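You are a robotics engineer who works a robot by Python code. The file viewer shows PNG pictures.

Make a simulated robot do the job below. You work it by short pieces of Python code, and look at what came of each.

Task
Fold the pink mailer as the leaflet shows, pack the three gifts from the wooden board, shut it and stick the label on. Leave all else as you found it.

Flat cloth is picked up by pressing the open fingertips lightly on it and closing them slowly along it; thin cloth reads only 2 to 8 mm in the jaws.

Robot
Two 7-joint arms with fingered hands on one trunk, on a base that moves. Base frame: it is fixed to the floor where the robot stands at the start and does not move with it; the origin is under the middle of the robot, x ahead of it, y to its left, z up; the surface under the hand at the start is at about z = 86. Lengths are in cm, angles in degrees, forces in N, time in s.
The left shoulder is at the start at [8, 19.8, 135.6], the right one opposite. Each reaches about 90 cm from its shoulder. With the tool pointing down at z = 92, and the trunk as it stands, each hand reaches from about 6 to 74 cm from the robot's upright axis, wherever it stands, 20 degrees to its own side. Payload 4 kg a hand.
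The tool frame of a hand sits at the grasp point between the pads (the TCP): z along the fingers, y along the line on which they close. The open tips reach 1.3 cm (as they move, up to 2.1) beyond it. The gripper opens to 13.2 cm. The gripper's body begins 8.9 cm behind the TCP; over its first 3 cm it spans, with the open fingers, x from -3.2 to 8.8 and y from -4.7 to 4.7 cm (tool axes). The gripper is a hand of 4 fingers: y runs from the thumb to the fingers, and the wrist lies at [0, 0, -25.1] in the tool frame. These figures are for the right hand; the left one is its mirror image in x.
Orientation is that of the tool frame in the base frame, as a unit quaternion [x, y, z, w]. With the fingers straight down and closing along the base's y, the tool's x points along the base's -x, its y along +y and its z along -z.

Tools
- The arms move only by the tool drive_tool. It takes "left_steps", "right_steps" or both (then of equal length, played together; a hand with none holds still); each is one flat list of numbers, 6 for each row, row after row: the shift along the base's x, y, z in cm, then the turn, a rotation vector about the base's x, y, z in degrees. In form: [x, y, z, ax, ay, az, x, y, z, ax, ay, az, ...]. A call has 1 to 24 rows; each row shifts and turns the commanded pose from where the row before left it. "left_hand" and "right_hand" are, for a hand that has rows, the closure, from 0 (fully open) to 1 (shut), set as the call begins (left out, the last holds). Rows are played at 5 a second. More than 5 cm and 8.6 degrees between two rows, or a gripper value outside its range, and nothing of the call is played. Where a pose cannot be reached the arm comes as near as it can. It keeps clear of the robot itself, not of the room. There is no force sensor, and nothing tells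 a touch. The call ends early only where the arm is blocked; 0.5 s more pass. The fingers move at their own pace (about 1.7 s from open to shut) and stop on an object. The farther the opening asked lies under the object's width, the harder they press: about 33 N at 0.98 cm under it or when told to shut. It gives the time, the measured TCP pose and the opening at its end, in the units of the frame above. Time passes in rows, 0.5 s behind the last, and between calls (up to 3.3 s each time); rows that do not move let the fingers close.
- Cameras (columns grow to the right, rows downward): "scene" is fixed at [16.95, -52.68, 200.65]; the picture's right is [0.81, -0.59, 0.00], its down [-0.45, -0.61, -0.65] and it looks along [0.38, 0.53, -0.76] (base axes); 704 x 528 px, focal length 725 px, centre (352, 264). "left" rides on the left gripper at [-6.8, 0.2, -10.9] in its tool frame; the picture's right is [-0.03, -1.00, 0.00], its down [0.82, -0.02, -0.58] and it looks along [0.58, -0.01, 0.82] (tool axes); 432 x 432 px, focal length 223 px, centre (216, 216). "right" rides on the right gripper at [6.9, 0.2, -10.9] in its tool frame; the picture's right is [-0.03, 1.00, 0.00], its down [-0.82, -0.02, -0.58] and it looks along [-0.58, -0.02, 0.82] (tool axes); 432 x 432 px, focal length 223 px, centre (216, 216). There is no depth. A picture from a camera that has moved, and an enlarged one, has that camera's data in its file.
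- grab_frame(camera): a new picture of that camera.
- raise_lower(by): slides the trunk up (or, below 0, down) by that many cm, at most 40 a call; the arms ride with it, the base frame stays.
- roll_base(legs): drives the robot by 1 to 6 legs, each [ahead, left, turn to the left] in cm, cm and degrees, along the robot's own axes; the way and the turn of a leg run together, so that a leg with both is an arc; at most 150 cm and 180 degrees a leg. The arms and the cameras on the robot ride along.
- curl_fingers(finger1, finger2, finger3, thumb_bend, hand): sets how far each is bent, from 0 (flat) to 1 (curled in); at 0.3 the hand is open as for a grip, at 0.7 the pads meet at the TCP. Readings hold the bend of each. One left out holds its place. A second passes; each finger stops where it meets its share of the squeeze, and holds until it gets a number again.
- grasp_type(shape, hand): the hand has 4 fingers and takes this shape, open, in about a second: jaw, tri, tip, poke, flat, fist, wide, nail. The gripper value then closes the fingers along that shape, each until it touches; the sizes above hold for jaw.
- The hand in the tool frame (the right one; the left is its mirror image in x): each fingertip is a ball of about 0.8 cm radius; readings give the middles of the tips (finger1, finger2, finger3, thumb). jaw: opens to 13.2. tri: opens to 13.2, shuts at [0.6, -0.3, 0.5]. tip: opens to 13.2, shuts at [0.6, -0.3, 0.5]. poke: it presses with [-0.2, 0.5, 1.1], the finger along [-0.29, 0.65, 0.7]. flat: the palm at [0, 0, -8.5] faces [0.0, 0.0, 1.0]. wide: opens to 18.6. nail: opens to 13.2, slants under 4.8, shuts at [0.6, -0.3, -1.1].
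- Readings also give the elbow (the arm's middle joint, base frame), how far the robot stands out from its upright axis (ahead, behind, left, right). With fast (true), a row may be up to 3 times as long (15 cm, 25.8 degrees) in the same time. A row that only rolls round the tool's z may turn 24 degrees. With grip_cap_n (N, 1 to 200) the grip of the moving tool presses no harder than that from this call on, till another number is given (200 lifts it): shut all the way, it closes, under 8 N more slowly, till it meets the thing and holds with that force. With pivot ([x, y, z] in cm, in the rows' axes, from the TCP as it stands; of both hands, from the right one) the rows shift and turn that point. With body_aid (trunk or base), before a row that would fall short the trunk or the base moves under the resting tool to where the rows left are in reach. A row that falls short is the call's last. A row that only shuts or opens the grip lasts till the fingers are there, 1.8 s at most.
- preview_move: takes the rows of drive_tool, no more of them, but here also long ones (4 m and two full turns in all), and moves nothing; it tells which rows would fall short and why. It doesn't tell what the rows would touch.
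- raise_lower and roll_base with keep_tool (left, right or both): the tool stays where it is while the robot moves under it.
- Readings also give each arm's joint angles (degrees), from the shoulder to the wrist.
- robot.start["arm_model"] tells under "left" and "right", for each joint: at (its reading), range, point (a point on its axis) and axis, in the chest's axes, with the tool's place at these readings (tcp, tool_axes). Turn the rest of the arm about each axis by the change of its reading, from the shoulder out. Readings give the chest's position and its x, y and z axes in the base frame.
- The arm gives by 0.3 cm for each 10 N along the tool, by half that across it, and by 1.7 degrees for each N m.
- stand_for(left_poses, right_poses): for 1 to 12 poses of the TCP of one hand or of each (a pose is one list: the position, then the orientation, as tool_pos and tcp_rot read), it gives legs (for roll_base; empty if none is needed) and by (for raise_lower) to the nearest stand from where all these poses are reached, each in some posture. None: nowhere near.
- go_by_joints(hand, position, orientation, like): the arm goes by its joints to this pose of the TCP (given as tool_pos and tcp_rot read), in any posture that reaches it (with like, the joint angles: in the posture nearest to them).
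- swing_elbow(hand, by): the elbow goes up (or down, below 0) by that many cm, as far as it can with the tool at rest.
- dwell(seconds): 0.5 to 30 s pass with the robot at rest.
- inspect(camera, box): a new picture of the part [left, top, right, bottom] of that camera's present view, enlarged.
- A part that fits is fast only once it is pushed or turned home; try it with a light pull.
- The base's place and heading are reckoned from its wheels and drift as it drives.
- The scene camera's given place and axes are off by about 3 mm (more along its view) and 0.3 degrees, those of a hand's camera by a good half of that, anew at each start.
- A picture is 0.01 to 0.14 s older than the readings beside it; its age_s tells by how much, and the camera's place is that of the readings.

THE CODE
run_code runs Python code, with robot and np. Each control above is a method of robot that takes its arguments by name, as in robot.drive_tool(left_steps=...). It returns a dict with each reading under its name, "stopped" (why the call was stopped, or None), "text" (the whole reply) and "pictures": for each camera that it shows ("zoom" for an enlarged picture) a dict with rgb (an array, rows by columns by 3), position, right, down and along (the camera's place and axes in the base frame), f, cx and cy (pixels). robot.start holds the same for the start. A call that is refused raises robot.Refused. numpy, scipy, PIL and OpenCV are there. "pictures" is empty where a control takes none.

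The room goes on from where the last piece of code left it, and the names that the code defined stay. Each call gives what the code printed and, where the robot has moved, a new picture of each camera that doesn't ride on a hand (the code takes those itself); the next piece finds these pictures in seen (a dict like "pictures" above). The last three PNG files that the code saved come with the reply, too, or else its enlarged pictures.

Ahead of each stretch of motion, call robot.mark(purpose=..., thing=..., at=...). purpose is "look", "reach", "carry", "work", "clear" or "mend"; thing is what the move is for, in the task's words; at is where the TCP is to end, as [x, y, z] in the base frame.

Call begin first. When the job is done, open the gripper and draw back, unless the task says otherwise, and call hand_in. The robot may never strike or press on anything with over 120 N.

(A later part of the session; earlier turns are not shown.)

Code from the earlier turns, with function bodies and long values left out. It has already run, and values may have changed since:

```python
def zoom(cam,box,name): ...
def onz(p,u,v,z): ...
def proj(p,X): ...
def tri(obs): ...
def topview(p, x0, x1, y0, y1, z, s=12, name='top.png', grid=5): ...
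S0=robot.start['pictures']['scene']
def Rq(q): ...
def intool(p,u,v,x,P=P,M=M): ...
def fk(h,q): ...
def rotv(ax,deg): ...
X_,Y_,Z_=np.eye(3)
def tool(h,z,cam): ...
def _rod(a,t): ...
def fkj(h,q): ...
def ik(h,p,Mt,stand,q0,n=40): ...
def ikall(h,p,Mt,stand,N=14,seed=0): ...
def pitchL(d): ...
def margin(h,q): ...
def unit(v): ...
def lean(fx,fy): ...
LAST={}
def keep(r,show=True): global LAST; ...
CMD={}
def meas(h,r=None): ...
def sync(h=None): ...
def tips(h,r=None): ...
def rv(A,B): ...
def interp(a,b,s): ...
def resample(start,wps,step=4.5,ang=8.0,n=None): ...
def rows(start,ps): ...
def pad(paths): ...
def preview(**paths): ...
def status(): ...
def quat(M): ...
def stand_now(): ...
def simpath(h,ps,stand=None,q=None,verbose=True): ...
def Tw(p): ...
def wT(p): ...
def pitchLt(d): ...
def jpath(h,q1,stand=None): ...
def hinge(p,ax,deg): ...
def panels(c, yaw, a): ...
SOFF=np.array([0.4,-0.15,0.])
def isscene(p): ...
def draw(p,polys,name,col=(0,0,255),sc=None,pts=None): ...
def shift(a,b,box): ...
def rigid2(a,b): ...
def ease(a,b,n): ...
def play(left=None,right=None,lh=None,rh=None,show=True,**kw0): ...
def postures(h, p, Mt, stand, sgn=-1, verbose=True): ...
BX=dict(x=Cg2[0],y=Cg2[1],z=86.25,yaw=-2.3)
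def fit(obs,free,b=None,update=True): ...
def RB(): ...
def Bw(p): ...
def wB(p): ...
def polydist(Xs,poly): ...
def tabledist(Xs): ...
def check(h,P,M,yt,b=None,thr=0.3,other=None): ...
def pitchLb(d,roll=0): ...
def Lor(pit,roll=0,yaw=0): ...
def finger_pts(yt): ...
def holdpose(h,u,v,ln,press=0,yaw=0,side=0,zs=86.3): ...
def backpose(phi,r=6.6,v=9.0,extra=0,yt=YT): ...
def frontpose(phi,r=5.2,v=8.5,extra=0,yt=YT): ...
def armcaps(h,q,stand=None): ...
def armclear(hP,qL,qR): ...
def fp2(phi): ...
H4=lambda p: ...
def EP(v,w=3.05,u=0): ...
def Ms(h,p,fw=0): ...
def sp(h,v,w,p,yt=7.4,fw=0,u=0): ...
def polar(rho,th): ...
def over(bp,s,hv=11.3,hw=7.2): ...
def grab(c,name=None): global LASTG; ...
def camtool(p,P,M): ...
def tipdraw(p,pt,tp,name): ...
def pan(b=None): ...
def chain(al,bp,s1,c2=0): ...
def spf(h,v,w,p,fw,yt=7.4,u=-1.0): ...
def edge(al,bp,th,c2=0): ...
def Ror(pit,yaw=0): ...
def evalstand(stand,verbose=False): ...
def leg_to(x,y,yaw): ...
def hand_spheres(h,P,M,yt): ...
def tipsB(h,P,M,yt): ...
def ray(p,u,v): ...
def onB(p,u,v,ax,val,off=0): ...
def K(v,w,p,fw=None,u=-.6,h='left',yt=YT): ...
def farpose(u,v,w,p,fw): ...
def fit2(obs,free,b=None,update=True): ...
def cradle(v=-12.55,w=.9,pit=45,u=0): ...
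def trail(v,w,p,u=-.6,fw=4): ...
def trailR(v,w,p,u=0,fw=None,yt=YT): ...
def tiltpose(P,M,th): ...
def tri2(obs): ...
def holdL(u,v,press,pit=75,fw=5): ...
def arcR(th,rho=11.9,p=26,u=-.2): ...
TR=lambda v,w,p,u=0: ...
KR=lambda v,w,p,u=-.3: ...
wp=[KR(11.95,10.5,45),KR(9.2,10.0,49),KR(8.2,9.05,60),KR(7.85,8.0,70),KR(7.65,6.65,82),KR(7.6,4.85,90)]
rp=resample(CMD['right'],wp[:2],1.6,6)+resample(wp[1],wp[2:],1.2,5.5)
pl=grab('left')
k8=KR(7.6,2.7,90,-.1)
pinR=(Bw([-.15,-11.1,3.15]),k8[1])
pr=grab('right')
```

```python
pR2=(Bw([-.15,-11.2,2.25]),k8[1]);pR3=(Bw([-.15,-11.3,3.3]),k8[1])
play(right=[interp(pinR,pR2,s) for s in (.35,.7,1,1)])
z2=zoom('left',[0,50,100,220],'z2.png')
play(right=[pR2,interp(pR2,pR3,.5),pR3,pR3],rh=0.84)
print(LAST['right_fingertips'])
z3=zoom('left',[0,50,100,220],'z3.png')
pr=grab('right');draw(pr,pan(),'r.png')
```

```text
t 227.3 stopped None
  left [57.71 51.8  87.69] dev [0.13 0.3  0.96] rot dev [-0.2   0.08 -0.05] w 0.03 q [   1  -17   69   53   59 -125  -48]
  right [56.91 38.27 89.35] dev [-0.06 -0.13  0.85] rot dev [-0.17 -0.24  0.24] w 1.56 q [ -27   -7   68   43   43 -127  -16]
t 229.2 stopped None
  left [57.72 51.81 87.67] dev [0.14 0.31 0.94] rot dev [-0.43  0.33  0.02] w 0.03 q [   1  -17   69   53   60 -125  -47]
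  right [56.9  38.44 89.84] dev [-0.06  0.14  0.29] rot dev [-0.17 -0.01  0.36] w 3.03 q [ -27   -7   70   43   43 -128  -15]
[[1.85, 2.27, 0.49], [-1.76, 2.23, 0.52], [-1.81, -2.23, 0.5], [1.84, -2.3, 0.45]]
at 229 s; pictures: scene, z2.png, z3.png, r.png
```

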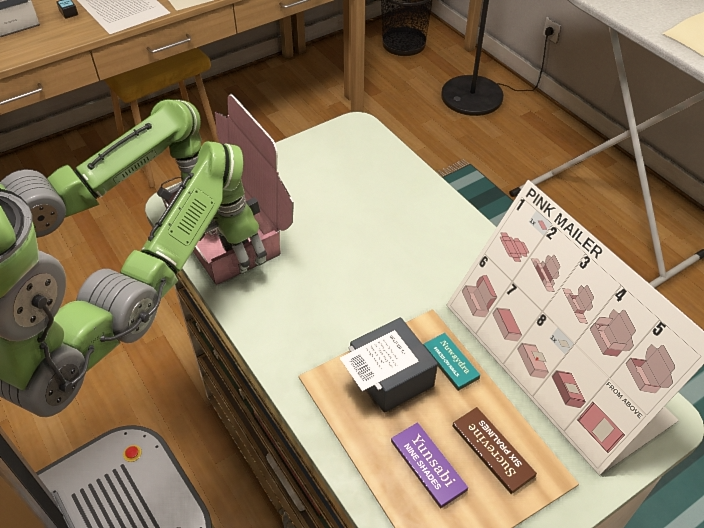

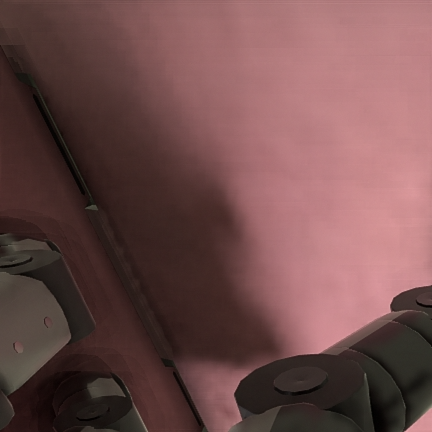

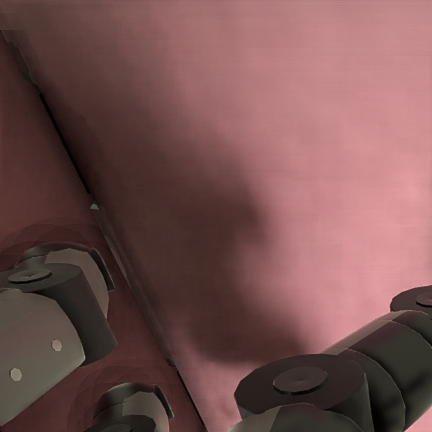

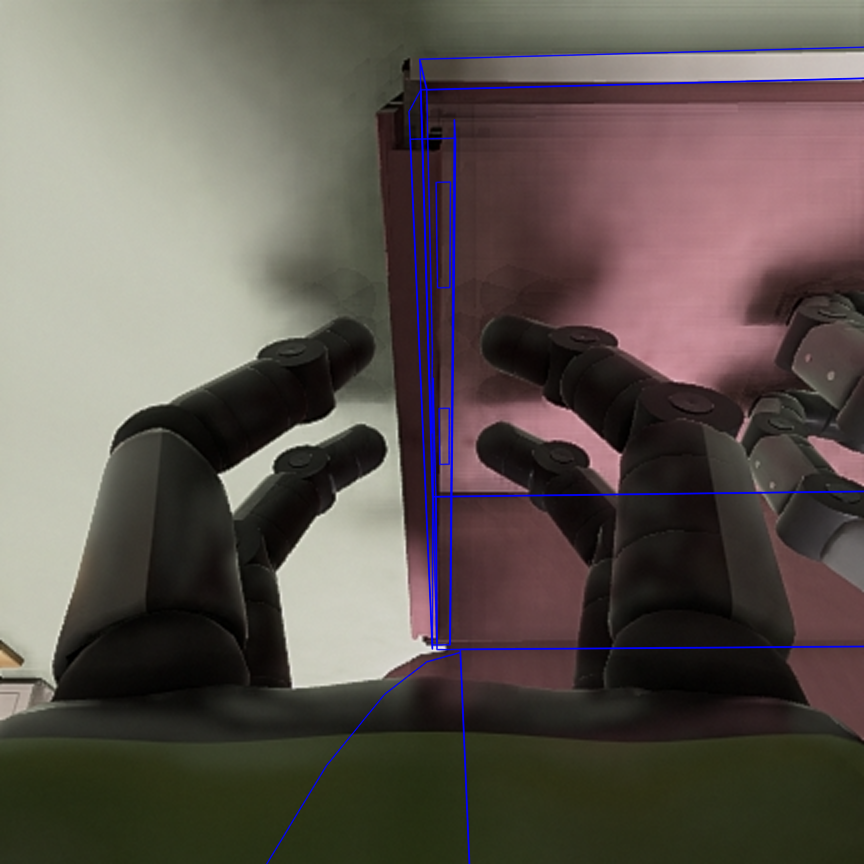

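```python
ML=Ms('left',90,3);MR=Ms('right',90,3)
upL=(Bw([-.1,11.2,9.8]),ML);upR=(Bw([-.1,-11.45,9.8]),MR)
robot.mark(purpose='work',thing='side walls of the pink mailer',at=[float(x) for x in Bw([0,-11.4,7.2])])
P,M=CMD['left']
lp=resample(CMD['left'],[(P+[0,.3,2.5],M),(Bw([-.1,5.5,9.3]),Ms('left',82,4)),upL],n=8)
play(left=lp[:4],right=ease(CMD['right'],upR,4),show=False)
play(left=lp[4:],right=[upR]*4,rh=1.0)
BX.update(f=87,b=87,efL=90,ebL=90)
pr=grab('right');draw(pr,pan(),'r.png');pl=grab('left');draw(pl,pan(),'l.png')
```

```text
t 232.5 stopped None
  left [57.92 61.11 96.01] dev [ 0.04  0.33 -0.04] rot dev [-0.28  0.14  0.02] w 0.03 q [   5  -16   83   47   58 -144  -40]
  right [56.85 38.15 96.13] dev [-0.16 -0.    0.08] rot dev [0.05 0.02 0.25] w 0.02 q [ -26   -7   81   37   52 -139   -8]
at 233 s; pictures: scene, r.png, l.png
```

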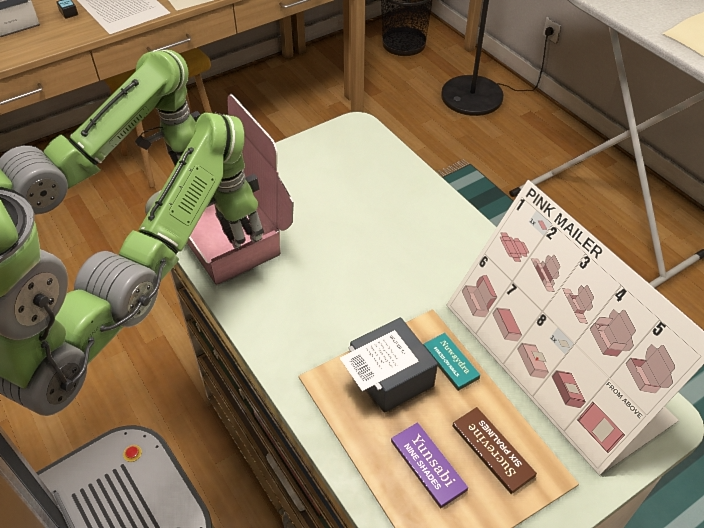

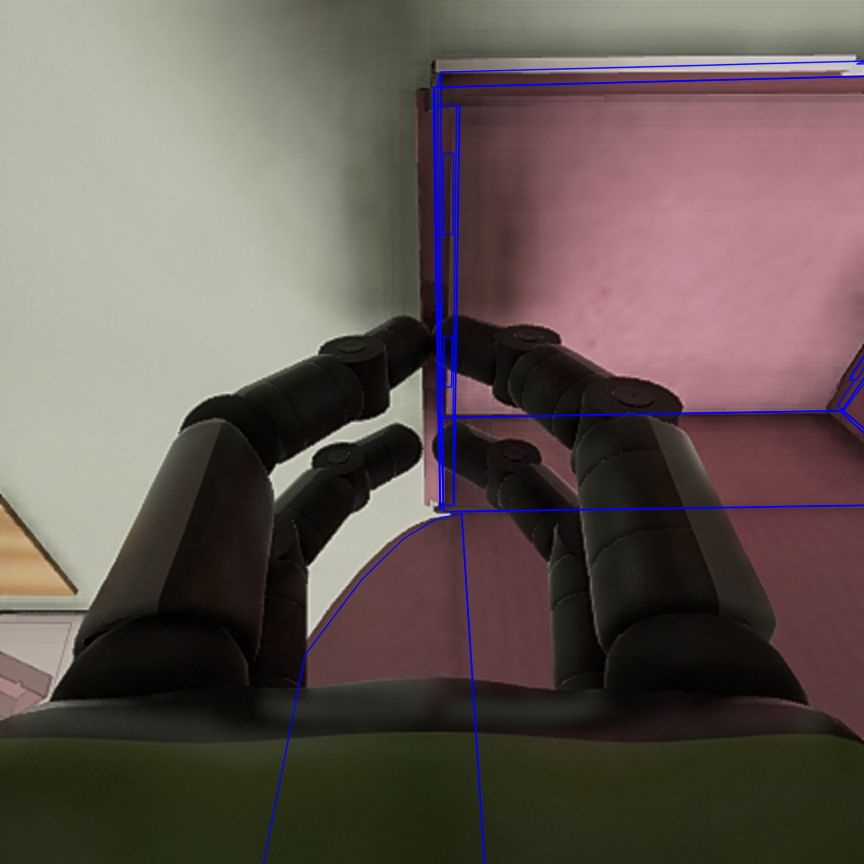

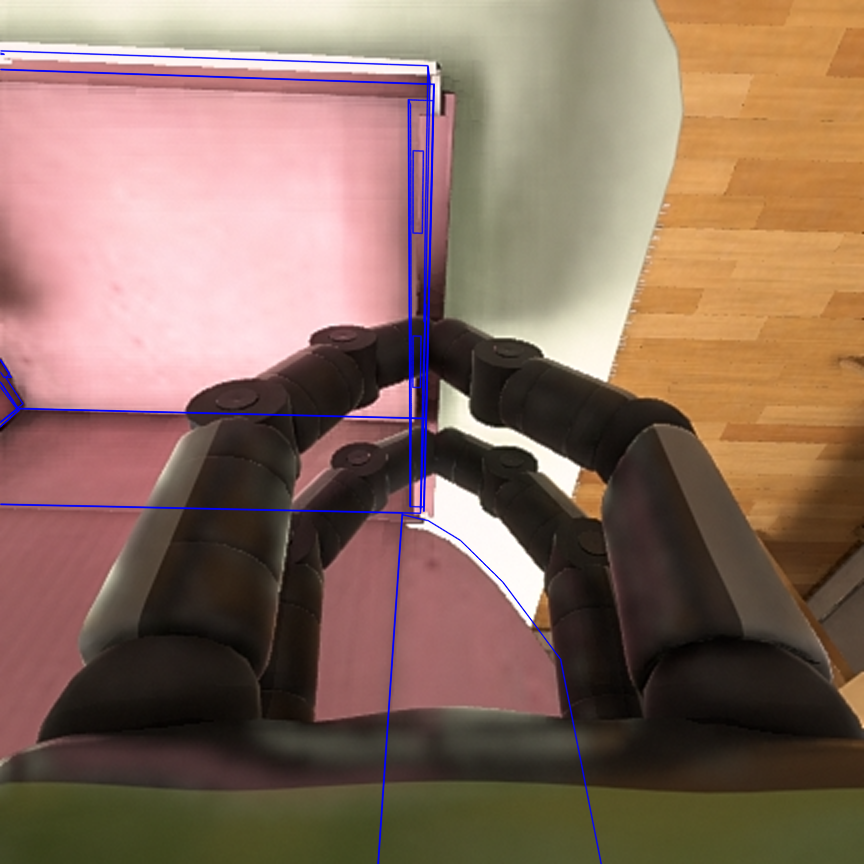

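```python
def dz(p,d): return (p[0]+[0,0,d],p[1])
play(left=[dz(upL,d) for d in (-1,-1.8,-2.3,-2.7,-2.7)],right=[dz(upR,d) for d in (-1,-1.8,-2.3,-2.7,-2.7)])
pr=grab('right','r.png');pl=grab('left','l.png');z1=zoom('scene',[160,160,300,300],'z1.png')
```

```text
t 233.7 stopped None
  left [57.84 60.87 94.51] dev [-0.04  0.09  1.16] rot dev [-0.07  0.02  0.36] w 0.03 q [   5  -16   81   47   55 -141  -43]
  right [56.87 38.14 94.56] dev [-0.14 -0.01  1.21] rot dev [ 0.51 -0.11  0.15] w 0.02 q [ -26   -6   76   40   51 -137  -10]
at 234 s; pictures: scene, r.png, l.png, z1.png
```

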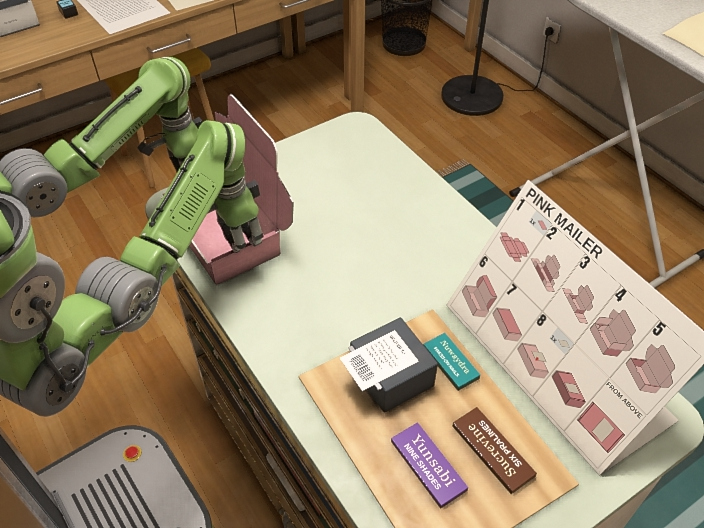

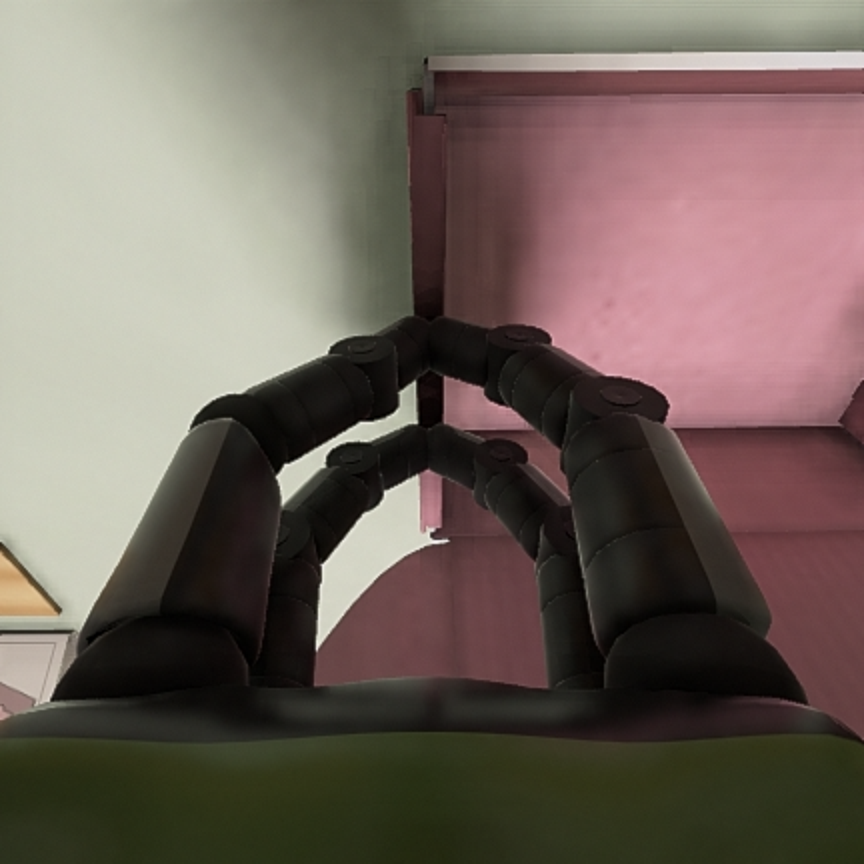

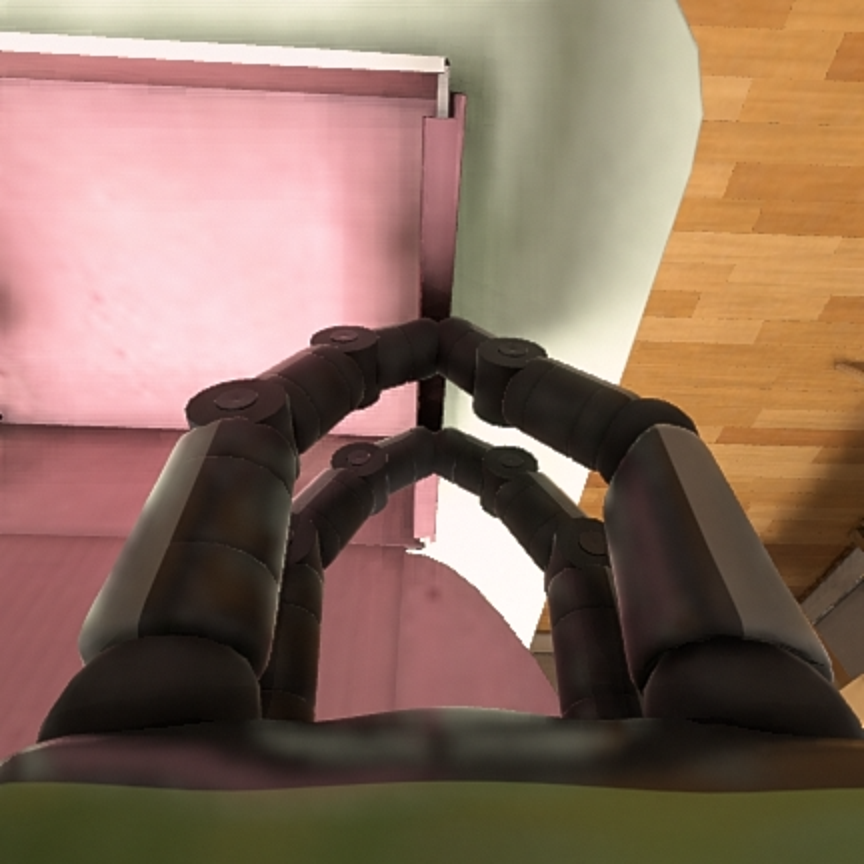

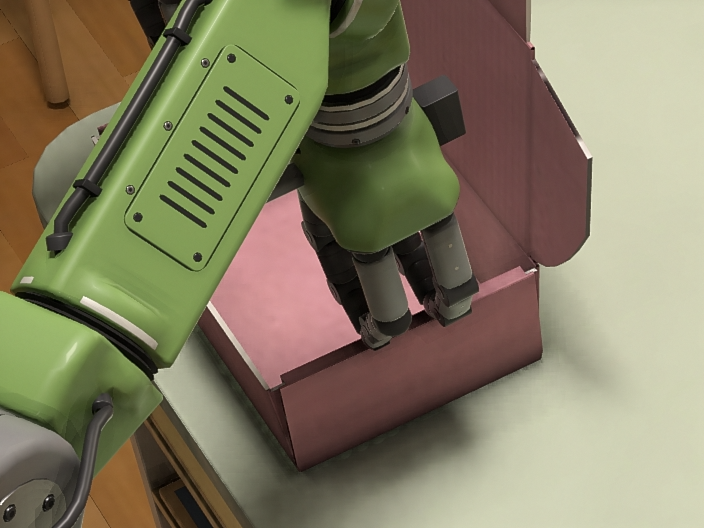

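```python
za=zoom('scene',[380,400,550,520],'za.png');zb=zoom('scene',[385,300,505,400],'zb.png');zc=zoom('scene',[445,175,704,480],'zc.png')
```

```text
at 234 s; pictures: za.png, zb.png, zc.png
```

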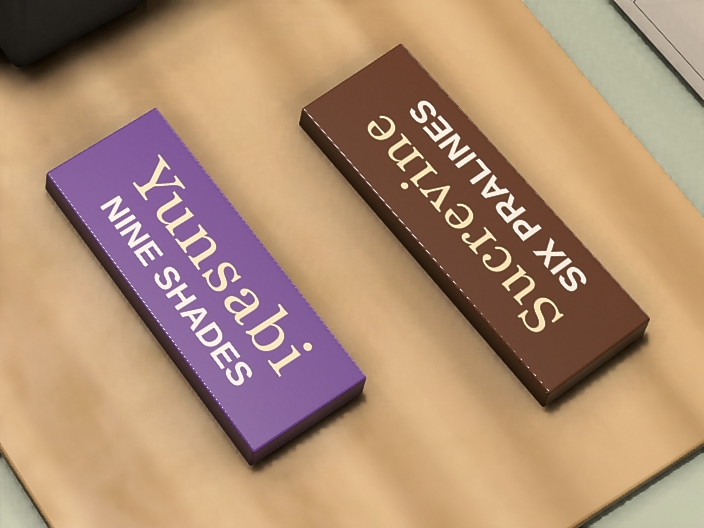

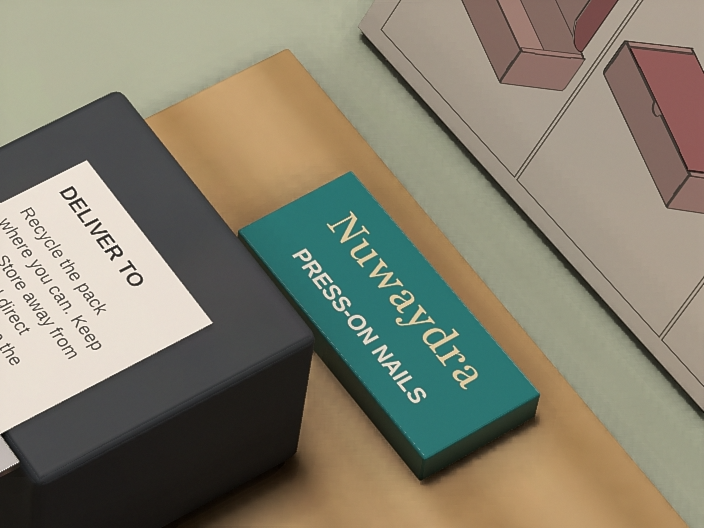

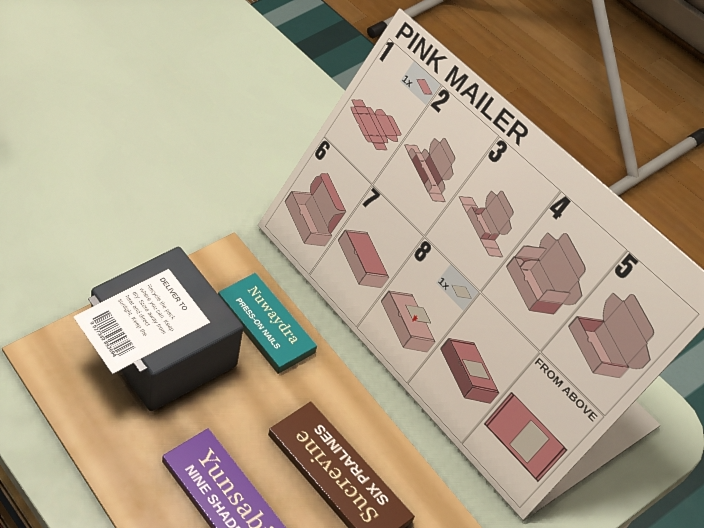

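```python
def onW(p,u,v,z):
    o,d=ray(p,u,v);o=o+(SOFF if isscene(p) else 0);return o+d*(z-o[2])/d[2]
def gift(p,top,bot,zb=86.7):
    # bot: (index of top corner, pixel of the bottom corner below it)
    best=None
    for h in np.arange(.8,2.6,.02):
        e=sum(np.linalg.norm(onW(p,*top[i],zb+h)[:2]-onW(p,*q,zb)[:2]) for i,q in bot)
        if best is None or e<best[0]: best=(e,h)
    h=best[1];C=np.array([onW(p,*t,zb+h) for t in top]);c=C.mean(0)
    l=(C[0]-C[3]+C[1]-C[2])/2;w=(C[1]-C[0]+C[2]-C[3])/2
    g=dict(c=c,h=h,L=np.linalg.norm(l),W=np.linalg.norm(w),yaw=np.degrees(np.arctan2(-l[0],l[1])),C=C);print({k:np.round(v,2) for k,v in g.items() if k!='C'},round(best[0],2));return g
G={}
G['purple']=gift(za,[(47,175),(155,108),(365,378),(252,451)],[(3,(251,465)),(2,(363,393))])
G['brown']=gift(za,[(300,110),(402,43),(650,319),(548,392)],[(3,(545,407)),(2,(645,336))])
G['teal']=gift(zb,[(238,231),(351,171),(539,394),(424,459)],[(3,(421,479)),(2,(535,416))])
print('disp',[onW(zb,*q,93.8) for q in [(120,92),(313,337),(35,480)]],'leaflet foot',onW(zc,260,231,86.15),onW(zc,527,519,86.15),'board',onW(zb,289,50,86.7))
print(G['teal']['C'])
```

```text
{'c': array([ 58.95, -17.31,  88.02]), 'h': np.float64(1.32), 'L': np.float64(13.84), 'W': np.float64(5.5), 'yaw': np.float64(-3.29)} 0.17
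{'c': array([ 69.49, -21.7 ,  88.1 ]), 'h': np.float64(1.4), 'L': np.float64(14.89), 'W': np.float64(5.47), 'yaw': np.float64(-1.29)} 0.21
{'c': array([75.38, -4.21, 88.04]), 'h': np.float64(1.34), 'L': np.float64(10.89), 'W': np.float64(4.92), 'yaw': np.float64(-4.62)} 0.11
disp [array([70.89,  5.49, 93.8 ]), array([69.8 , -6.04, 93.8 ]), array([59.12, -4.92, 93.8 ])] leaflet foot [83.52  5.99 86.15] [ 81.49 -35.37  86.15] board [80.74  7.18 86.7 ]
[[73.35  1.41 88.04]
 [78.28  1.02 88.04]
 [77.38 -9.83 88.04]
 [72.5  -9.44 88.04]]
at 234 s; pictures: none, as the robot has not moved
```

```python
def Mdown(yaw,fw=2): return rotv(Z_,yaw)@tool('right',lean(fw,0),-X_)
PK={k:(np.array([g['c'][0],g['c'][1],87.6]),Mdown(g['yaw'])) for k,g in G.items()}
plc=(Bw([-.3,0,1.2]),Mdown(BX['yaw']))
poses=[]
for k in ('brown','purple','teal'):
    poses+=[(k+'^',dz(PK[k],11)),(k,PK[k])]
poses+=[('mid',(np.array([55,15,101.]),Mdown(0,12))),('box^',dz(plc,10)),('box',plc)]
print(robot.start['arm_model']['right'] if False else [ (j['range']) for j in robot.start['arm_model']['right']['joints']] if 'joints' in robot.start['arm_model']['right'] else robot.start['arm_model']['right'].keys())
q0=np.array(LAST['right_joint angles'])
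for st in [(7,37.4,0,132),(10,24,0,132),(12,24,0,134),(12,20,0,134),(14,22,0,135),(10,22,-10,134),(12,22,8,134)]:
    q=q0.copy();o=[]
    for nm,(p,M) in poses:
        q,e,pp=ik('right',p,M,st,q,60);o.append('%s %.1f J1 %d J4 %d J6 %d'%(nm,e,q[0],q[3],q[5]))
    print(st,'\n   ','; '.join(o))
```

```text
dict_keys(['at', 'range', 'point', 'axis', 'slides', 'tcp', 'tool_axes'])
(7, 37.4, 0, 132) 
    brown^ 2.5 J1 36 J4 15 J6 -101; brown 4.4 J1 36 J4 14 J6 -87; purple^ 4.3 J1 39 J4 2 J6 -101; purple 2.7 J1 39 J4 2 J6 -83; teal^ 0.0 J1 20 J4 7 J6 -94; teal 1.6 J1 20 J4 27 J6 -99; mid 0.0 J1 4 J4 77 J6 -162; box^ 0.0 J1 -37 J4 33 J6 -139; box 0.0 J1 -37 J4 38 J6 -121
(10, 24, 0, 132) 
    brown^ 0.0 J1 27 J4 28 J6 -132; brown 0.0 J1 27 J4 32 J6 -113; purple^ 0.0 J1 28 J4 40 J6 -148; purple 0.0 J1 28 J4 49 J6 -128; teal^ 0.0 J1 8 J4 22 J6 -128; teal 0.0 J1 8 J4 27 J6 -110; mid 0.0 J1 -18 J4 65 J6 -144; box^ 0.0 J1 -49 J4 16 J6 -121; box 0.0 J1 -49 J4 21 J6 -105
(12, 24, 0, 134) 
    brown^ 0.0 J1 28 J4 31 J6 -132; brown 0.0 J1 28 J4 34 J6 -113; purple^ 0.0 J1 29 J4 45 J6 -146; purple 0.0 J1 29 J4 52 J6 -126; teal^ 0.0 J1 8 J4 26 J6 -129; teal 0.0 J1 8 J4 29 J6 -110; mid 0.0 J1 -19 J4 71 J6 -140; box^ 0.0 J1 -51 J4 18 J6 -120; box 0.0 J1 -51 J4 22 J6 -104
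(12, 20, 0, 134) 
    brown^ 0.0 J1 24 J4 33 J6 -135; brown 0.0 J1 24 J4 36 J6 -115; purple^ 0.0 J1 24 J4 47 J6 -147; purple 0.0 J1 24 J4 54 J6 -126; teal^ 0.0 J1 4 J4 25 J6 -129; teal 0.0 J1 4 J4 29 J6 -110; mid 0.0 J1 -26 J4 67 J6 -139; box^ 0.0 J1 -53 J4 14 J6 -112; box 0.3 J1 -53 J4 22 J6 -93
(14, 22, 0, 135) 
    brown^ 0.0 J1 27 J4 35 J6 -135; brown 0.0 J1 27 J4 38 J6 -115; purple^ 0.0 J1 28 J4 50 J6 -146; purple 0.0 J1 28 J4 57 J6 -125; teal^ 0.0 J1 6 J4 28 J6 -130; teal 0.0 J1 6 J4 32 J6 -111; mid 0.0 J1 -24 J4 74 J6 -138; box^ 0.0 J1 -53 J4 17 J6 -117; box 0.0 J1 -53 J4 21 J6 -100
(10, 22, -10, 134) 
    brown^ 0.0 J1 12 J4 26 J6 -124; brown 0.0 J1 12 J4 27 J6 -104; purple^ 0.0 J1 12 J4 42 J6 -144; purple 0.0 J1 12 J4 48 J6 -124; teal^ 0.0 J1 -4 J4 21 J6 -119; teal 0.0 J1 -4 J4 21 J6 -97; mid 0.0 J1 -31 J4 63 J6 -143; box^ 0.4 J1 -59 J4 23 J6 -106; box 2.8 J1 -59 J4 25 J6 -96
(12, 22, 8, 134) 
    brown^ 0.0 J1 36 J4 35 J6 -137; brown 0.0 J1 36 J4 39 J6 -117; purple^ 0.0 J1 38 J4 49 J6 -148; purple 0.0 J1 38 J4 57 J6 -128; teal^ 0.0 J1 16 J4 28 J6 -133; teal 0.0 J1 16 J4 33 J6 -114; mid 0.0 J1 -14 J4 77 J6 -140; box^ 0.0 J1 -45 J4 19 J6 -122; box 0.0 J1 -45 J4 23 J6 -106
at 234 s; pictures: none, as the robot has not moved
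```

```python
print(robot.start['arm_model']['right']['range'],robot.start['arm_model']['left']['range'])
def pl7(p): return [float(x) for x in p[0]]+[float(x) for x in quat(p[1])]
r=robot.stand_for(right_poses=[pl7(p) for n,p in poses]);print(r['text'][:500])
for st in [(11,26,3,133),(12,27,4,133),(10,26,5,132)]:
    q=q0.copy();o=[]
    for nm,(p,M) in poses:
        q,e,pp=ik('right',p,M,st,q,60);o.append('%s %.1f %s'%(nm,e,np.round(q).astype(int)))
    print(st,'\n   ','\n    '.join(o))
```

```text
[[-107.0, 107.0], [-66.0, 124.0], [-26.0, 95.0], [2.0, 147.0], [-164.0, 164.0], [-164.0, 164.0], [-172.0, 172.0]] [[-107.0, 107.0], [-66.0, 124.0], [-26.0, 95.0], [2.0, 147.0], [-164.0, 164.0], [-164.0, 164.0], [-172.0, 172.0]]
legs: [[7.5, -7.5, 0.0], [0.0, 0.0, 30.0]]
by: 10.0
(11, 26, 3, 133) 
    brown^ 0.0 [  33   32   44   30   50 -133  -70]
    brown 0.0 [  33   33   28   33   38 -113  -82]
    purple^ 0.0 [  35   -4   76   43   61 -148  -58]
    purple 0.0 [  35   -3   56   51   46 -128  -73]
    teal^ 0.0 [  14   29   51   25   47 -130  -49]
    teal 0.0 [  14   29   35   30   37 -112  -60]
    mid 0.0 [ -12  -45   93   74   53 -143  -20]
    box^ 0.0 [ -47   31   51   20   43 -125    6]
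    box 0.0 [ -47   32   35   24   34 -110   -3]
(12, 27, 4, 133) 
    brown^ 0.0 [  36   30   46   31   51 -134  -71]
    brown 0.0 [  36   31   29   35   39 -114  -83]
    purple^ 0.0 [  38   -6   77   44   62 -149  -60]
    purple 0.0 [  38   -5   56   52   47 -128  -75]
    teal^ 0.0 [  17   25   55   27   49 -132  -50]
    teal 0.0 [  17   25   38   31   38 -114  -61]
    mid 0.0 [ -10  -49   93   78   53 -143  -21]
    box^ 0.0 [ -46   24   57   22   44 -128    8]
    box 0.0 [ -46   25   42   26   35 -112   -1]
(10, 26, 5, 132) 
    brown^ 0.0 [  35   34   44   29   50 -134  -69]
    brown 0.0 [  35   35   27   33   39 -114  -81]
    purple^ 0.0 [  37   -3   77   41   62 -149  -57]
    purple 0.0 [  37   -2   57   50   47 -129  -72]
    teal^ 0.0 [  17   31   51   24   48 -131  -49]
    teal 0.0 [  17   31   35   29   37 -113  -60]
    mid 0.0 [ -10  -44   94   72   54 -145  -19]
    box^ 0.0 [ -44   31   52   20   44 -127    6]
    box 0.0 [ -44   31   37   25   35 -112   -2]
at 234 s; pictures: scene
```

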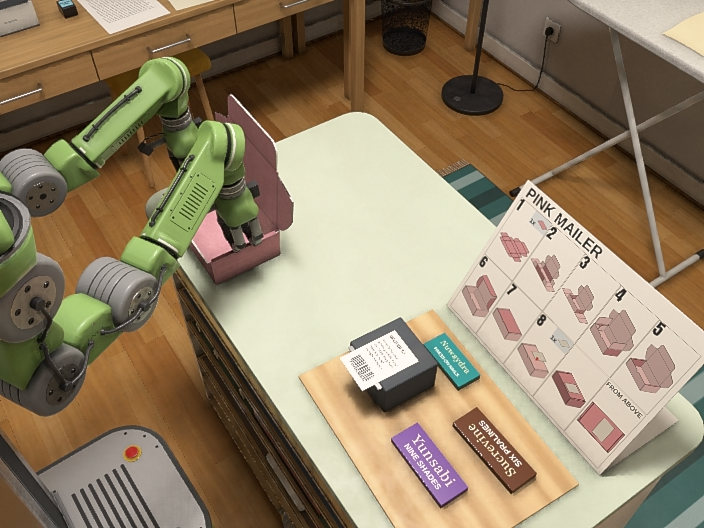

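```python
park=(np.array([50,78,102.]),Ms('left',68,22))
r1=(np.array([55.5,31,100.]),Mdown(-5,12))
lp=resample(CMD['left'],[dz(upL,1),park],n=7);rp=resample(CMD['right'],[dz(upR,1),r1],n=7)
lp=[dz(upL,-1)]+resample(dz(upL,-1),[dz(upL,1.5),park],n=7);rp=[dz(upR,-1)]+resample(dz(upR,-1),[dz(upR,1.5),r1],n=7)
print(np.round(simpath('left',lp)[-1]));simpath('right',rp)
robot.mark(purpose='reach',thing='brown gift',at=[float(x) for x in PK['brown'][0]])
play(left=lp[:2],right=rp[:2],show=False)
play(left=lp[2:],right=rp[2:],rh=0.05)
keep(robot.roll_base(legs=[leg_to(11.3,26.3,4.5)]),False);sync();status();print(stand_now())
ps=grab('scene');draw(ps,pan(),'s.png');z1=zoom('scene',[140,80,330,300],'z1.png')
```

```text
left max err 0.00 at 7 qmin [   4  -25   83   42   55 -155  -64] qmax [  48  -16   92   54  100 -140  -40] end [  48  -20   92   42  100 -155  -64] elbow minz 112
[  48.  -20.   92.   42.  100. -155.  -64.]
right max err 0.00 at 7 qmin [ -26  -24   78   34   50 -143  -10] qmax [ -21   -5   88   58   52 -137   -8] end [ -21  -24   87   58   51 -143  -10] elbow minz 112
t 236.7 stopped None
  left [ 50.14  78.17 101.79] dev [ 0.14  0.17 -0.21] rot dev [-0.13  0.22  0.04] w 0.03 q [  49  -21   95   39   98 -153  -68]
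  right [55.32 30.85 99.94] dev [-0.18 -0.15 -0.06] rot dev [-0.15  0.06 -0.09] w 17.49 q [ -21  -27   91   56   49 -142  -11]
t 238.5 stopped None
  left [ 51.34  69.73 101.87] dev [0. 0. 0.] rot dev [0. 0. 0.] w 0.03 q [  49  -21   95   40   98 -153  -68]
  right [ 60.06  22.94 100.09] dev [0. 0. 0.] rot dev [0. 0. 0.] w 17.49 q [ -21  -27   91   56   49 -142  -11]
(11.83, 26.39, 4.5, 131.27)
at 238 s; pictures: scene, s.png, z1.png
```

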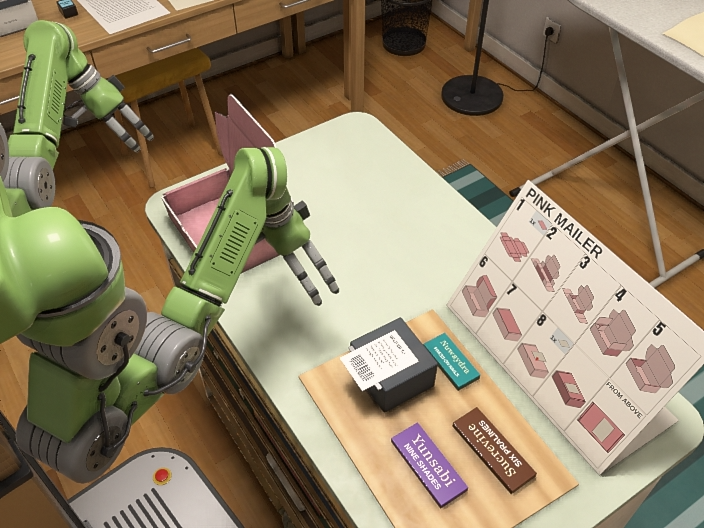

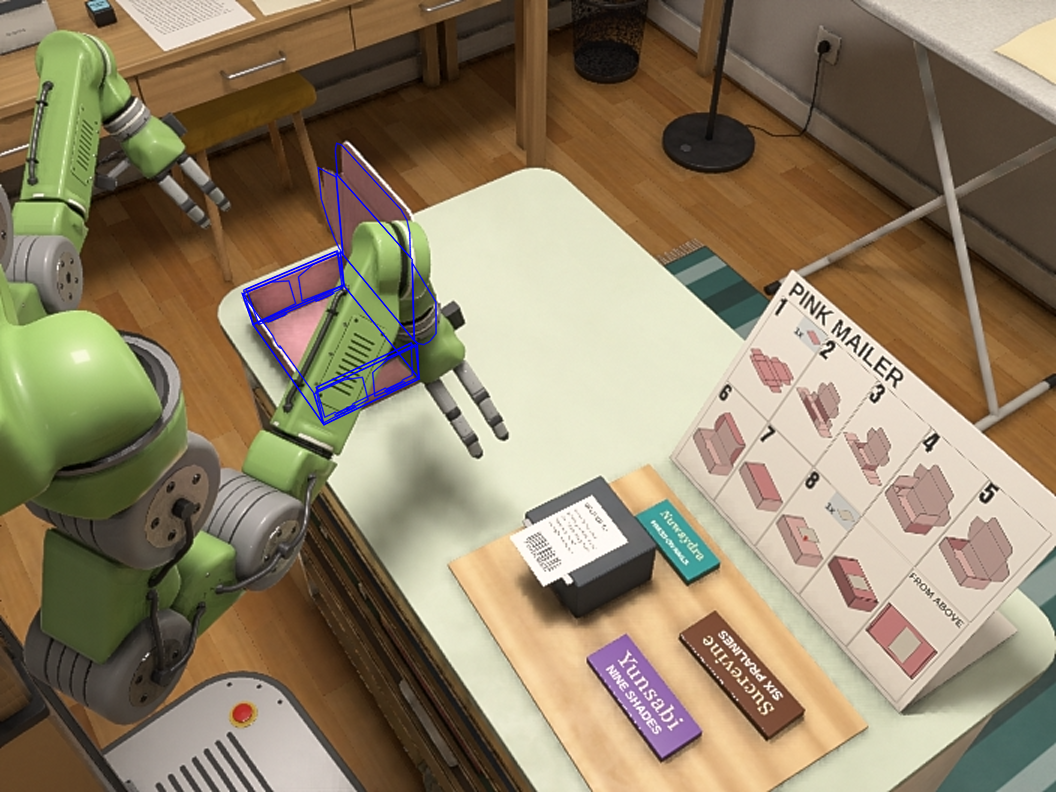

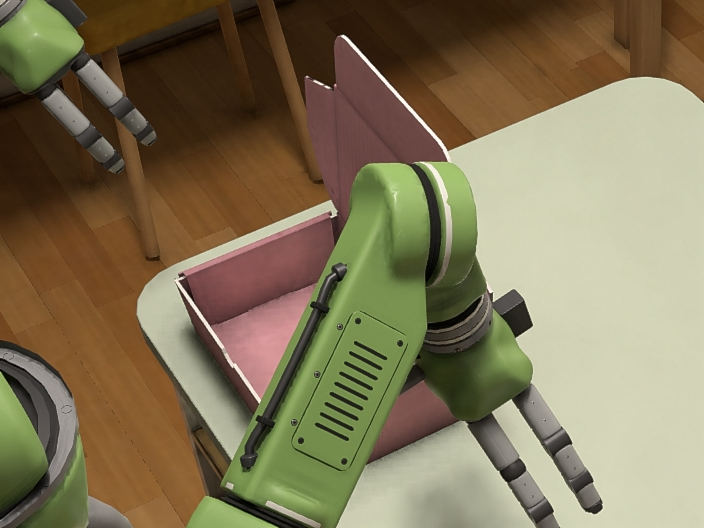

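```python
def smooth(start,wps,step=4.2,ang=7.5,r=3.0):
    # corner-cut polyline with eased ends
    pts=[start]+list(wps);P=[pts[0]]
    for a,b,c in zip(pts,pts[1:],pts[2:]):
        la=np.linalg.norm(b[0]-a[0]);lc=np.linalg.norm(c[0]-b[0])
        p0=interp(b,a,min(.45,r/max(la,1e-6)));p1=interp(b,c,min(.45,r/max(lc,1e-6)))
        P+=[p0]+[interp(interp(p0,b,t),interp(b,p1,t),t) for t in (.25,.5,.75)]+[p1]
    P.append(pts[-1])
    fine=[P[0]]+resample(P[0],P[1:],step/20,ang/20);N=len(fine)-1;L=N/20
    n=int(np.ceil(L+1.5));v=np.minimum(1,np.minimum(np.arange(1,n+1)*.45,np.arange(n,0,-1)*.38));s=np.cumsum(v)/v.sum()
    while L/v.sum()>1.0:
        n+=1;v=np.minimum(1,np.minimum(np.arange(1,n+1)*.45,np.arange(n,0,-1)*.38));s=np.cumsum(v)/v.sum()
    return [fine[int(round(x*N))] for x in s]
def giftpoly(g):
    return [g['C'],g['C']-[0,0,g['h']]]
hv=dz(PK['brown'],5.5)
rp=smooth(CMD['right'],[(np.array([62,2,99.5]),Mdown(0,14)),(np.array([68,-19.5,98.5]),Mdown(-1,6)),hv])
print(len(rp));preview(right=rp)
play(right=rp)
pr=grab('right');draw(pr,giftpoly(G['brown'])+giftpoly(G['purple'])+giftpoly(G['teal']),'r.png');print(tips('right'))
```

```text
14
every row is in reach
right fingertips at the last pose, as now bent (base frame): [[67.8, -11.8, 93.9], [71.4, -11.9, 94.1], [71.0, -31.3, 94.1], [67.4, -31.2, 94.1]]
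t 242.5 stopped None
  left [ 51.24  69.85 101.87] dev [-0.1   0.12  0.  ] rot dev [-0.02 -0.13  0.02] w 0.03 q [  49  -22   96   38   97 -152  -69]
  right [ 69.46 -21.55  93.1 ] dev [-0.03  0.15  0.  ] rot dev [-0.21 -0.29  0.14] w 17.49 q [  36   28   41   37   48 -130  -73]
[[ 67.83 -11.8   93.93]
 [ 71.38 -11.87  94.06]
 [ 71.05 -31.23  94.1 ]
 [ 67.45 -31.17  94.12]]
at 243 s; pictures: scene, r.png
```

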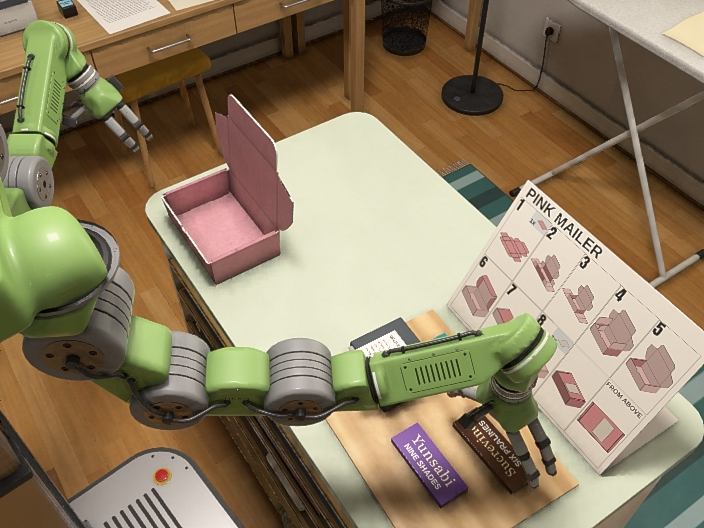

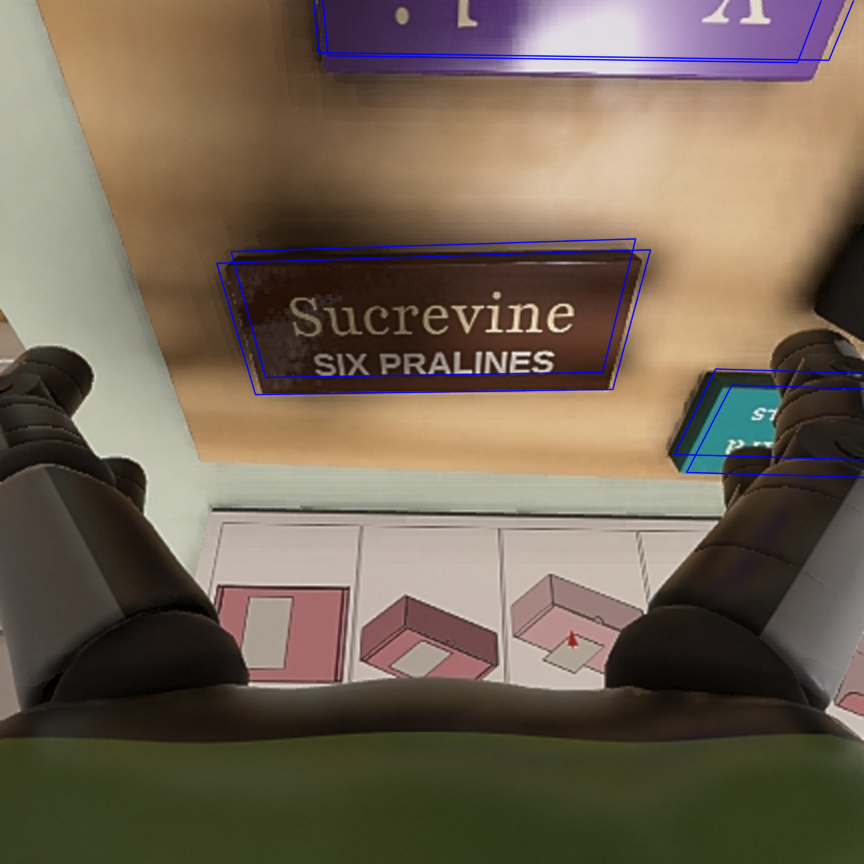

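```python
for a,b in [((300,110),(642,261)),((402,43),(612,390)),((650,319),(260,395)),((548,392),(224,265))]:
    print(tri2([(za,*a),(pr,b[0]/2,b[1]/2)]),onW(pr,b[0]/2,b[1]/2,88.1))
print(tri2([(za,365,378),(pr,325/2,73/2)]),tri2([(za,155,108),(pr,817/2,79/2)]))
print('board corner',onW(pr,199/2,459/2,86.7),onW(S0,578,482,86.7))
zbx=zoom('scene',[140,80,330,300],'z1.png')
```

```text
(array([ 68.03, -13.27,  85.54]), [0.03, 0.03]) [ 67.24 -14.37  88.1 ]
(array([ 72.41, -14.38,  88.17]), [0.02, 0.02]) [ 72.47 -14.37  88.1 ]
(array([ 72.16, -29.18,  87.85]), [0.03, 0.03]) [ 72.04 -29.06  88.1 ]
(array([ 66.8 , -28.97,  87.75]), [0.01, 0.01]) [ 66.71 -28.81  88.1 ]
(array([ 61.62, -24.34,  87.44]), [0.13, 0.13]) (array([ 62.48, -10.16,  87.19]), [0.06, 0.06])
board corner [ 76.59 -33.95  86.7 ] [ 77.05 -34.    86.7 ]
at 243 s; pictures: z1.png
```

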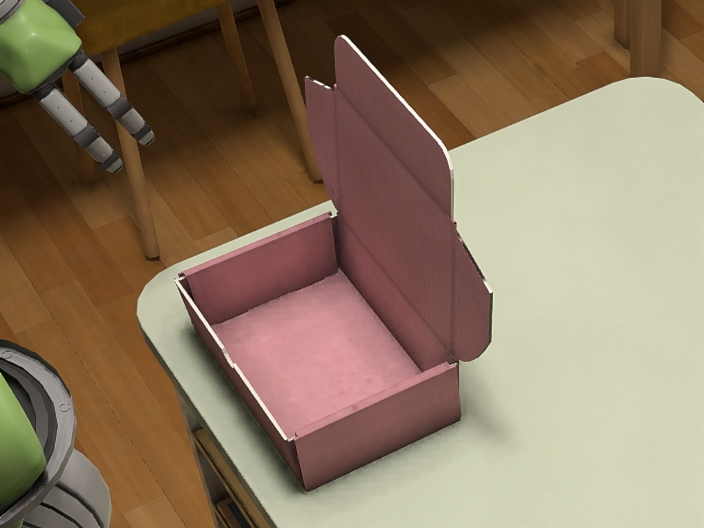

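```python
obs=[(zbx,)+o+(1,) for o in [('f',7,177,279),('f',1,291,439),('base',0,307,489),('base',1,461,419),('b',1,458,364),('b',2,336,214),('lid',1,454,223),('lid',2,333,87),('dL',5,306,77),('dR',5,491,292)]]
fit2(obs,['x','y','yaw','f','b','lid'])
gp=(np.array([69.68,-21.8,87.3]),Mdown(-1.7,1.5))
play(right=ease(CMD['right'],gp,5),show=False)
play(right=[gp]*4,rh=1.0,grip_cap_n=12)
print(LAST['right_fingertips'],tips('right'))
robot.mark(purpose='carry',thing='brown gift',at=[float(x) for x in plc[0]])
play(right=[dz(gp,.8),dz(gp,2.2),dz(gp,4)])
print(LAST['right_fingertips'])
pr=grab('right','r.png')
```

```text
{'x': 57.56, 'y': 49.2, 'yaw': -2.66, 'f': 86.68, 'b': 87.08, 'lid': -2.96} res mm [ 0.4 -0.2 -0.3  0.3  0.1  0.7 -0.1 -0.8 -0.3 -1.  -0.1 -0.7  0.3  0.9  0.5 -0.2 -0.7 -0.1  0.2  0.8]
t 246.3 stopped None
  left [ 51.24  69.88 101.85] dev [-0.1   0.15 -0.02] rot dev [-0.16 -0.11  0.11] w 0.03 q [  49  -22   96   38   97 -152  -69]
  right [ 69.59 -21.6   87.48] dev [-0.09  0.2   0.18] rot dev [0.02 0.12 0.21] w 14.99 q [  36   30   32   36   41 -119  -79]
[[1.84, 8.22, 0.01], [-1.76, 8.07, 0.13], [-1.8, -8.04, 0.1], [1.7, -8.06, 0.14]] [[ 67.97 -13.33  87.43]
 [ 71.56 -13.58  87.39]
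 [ 71.18 -29.68  87.42]
 [ 67.68 -29.61  87.3 ]]
t 247.3 stopped None
  left [ 51.24  69.86 101.86] dev [-0.1   0.13 -0.01] rot dev [-0.13 -0.13 -0.  ] w 0.03 q [  49  -22   96   39   97 -151  -69]
  right [ 69.77 -21.72  91.31] dev [0.09 0.08 0.01] rot dev [-0.21  0.01  0.21] w 14.99 q [  36   29   38   35   45 -125  -75]
[[1.82, 8.12, -0.04], [-1.76, 8.07, 0.13], [-1.8, -8.04, 0.1], [1.7, -8.06, 0.14]]
at 247 s; pictures: scene, r.png
```

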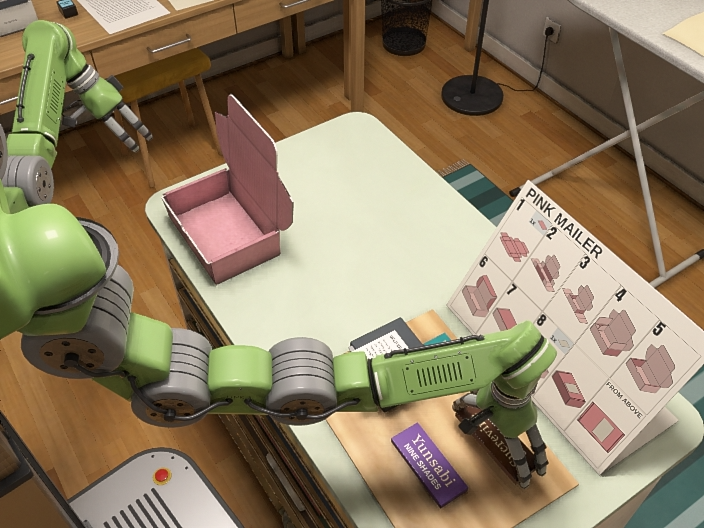

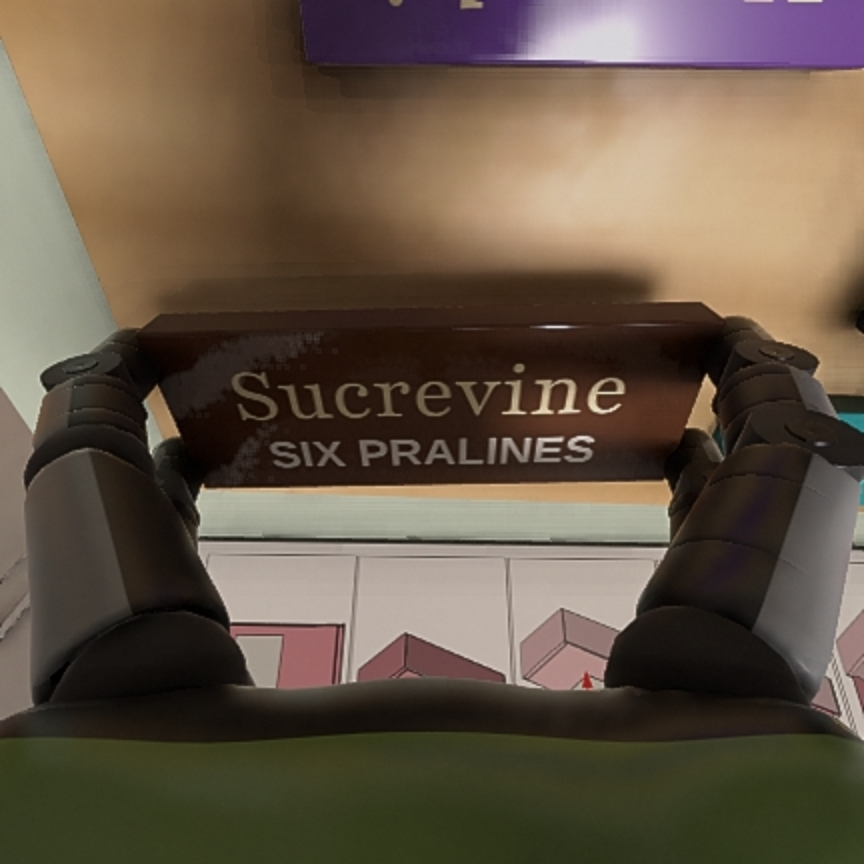

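```python
def inhand(p,px,L,W):
    P,M=meas('right');best=None
    for zt in np.arange(-2,2,.02):
        C=[]
        for u,v in px:
            o,d=ray(p,u/2,v/2);o=M.T@(o-P);d=M.T@d;C.append(o+d*(zt-o[2])/d[2])
        C=np.array(C);e=abs((np.linalg.norm(C[0]-C[1])+np.linalg.norm(C[2]-C[3]))/2-L)
        if best is None or e<best[0]: best=(e,zt,C)
    print('top z in tool',round(best[1],2),'centre',best[2].mean(0),'W',np.linalg.norm(best[2][0]-best[2][3]))
inhand(pr,[(138,332),(724,322),(672,478),(201,488)],14.89,5.47)
def boxpose(w,u=-.3,v=0): return (Bw([u,v,w]),Mdown(BX['yaw'],1.5))
rp=smooth(CMD['right'],[(np.array([68,-19.5,98.8]),Mdown(-1.5,5)),(np.array([61,8,99.3]),Mdown(-2,12)),(Bw([-.8,-2,11.8]),Mdown(-2.5,4)),boxpose(9.3)],step=4.0)
print(len(rp));preview(right=rp)
play(right=rp)
print(LAST['right_fingertips'])
pr=grab('right');draw(pr,pan(),'r.png')
```

```text
top z in tool -0.18 centre [-0.11  0.04 -0.18] W 5.311048715275702
22
every row is in reach
right fingertips at the last pose, as now bent (base frame): [[55.7, 57.5, 95.5], [59.3, 57.4, 95.5], [58.6, 41.2, 95.6], [55.0, 41.4, 95.5]]
t 252.9 stopped None
  left [ 51.33  69.99 101.82] dev [-0.01  0.26 -0.05] rot dev [-0.16 -0.22  0.13] w 0.03 q [  49  -22   97   38   96 -150  -70]
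  right [57.12 49.32 95.57] dev [-0.14  0.1   0.02] rot dev [-0.19  0.13  0.14] w 14.85 q [ -46   26   56   20   44 -127    7]
[[1.77, 8.13, 0.02], [-1.79, 8.25, -0.05], [-1.8, -8.04, 0.1], [1.76, -7.96, 0.13]]
at 253 s; pictures: scene, r.png
```

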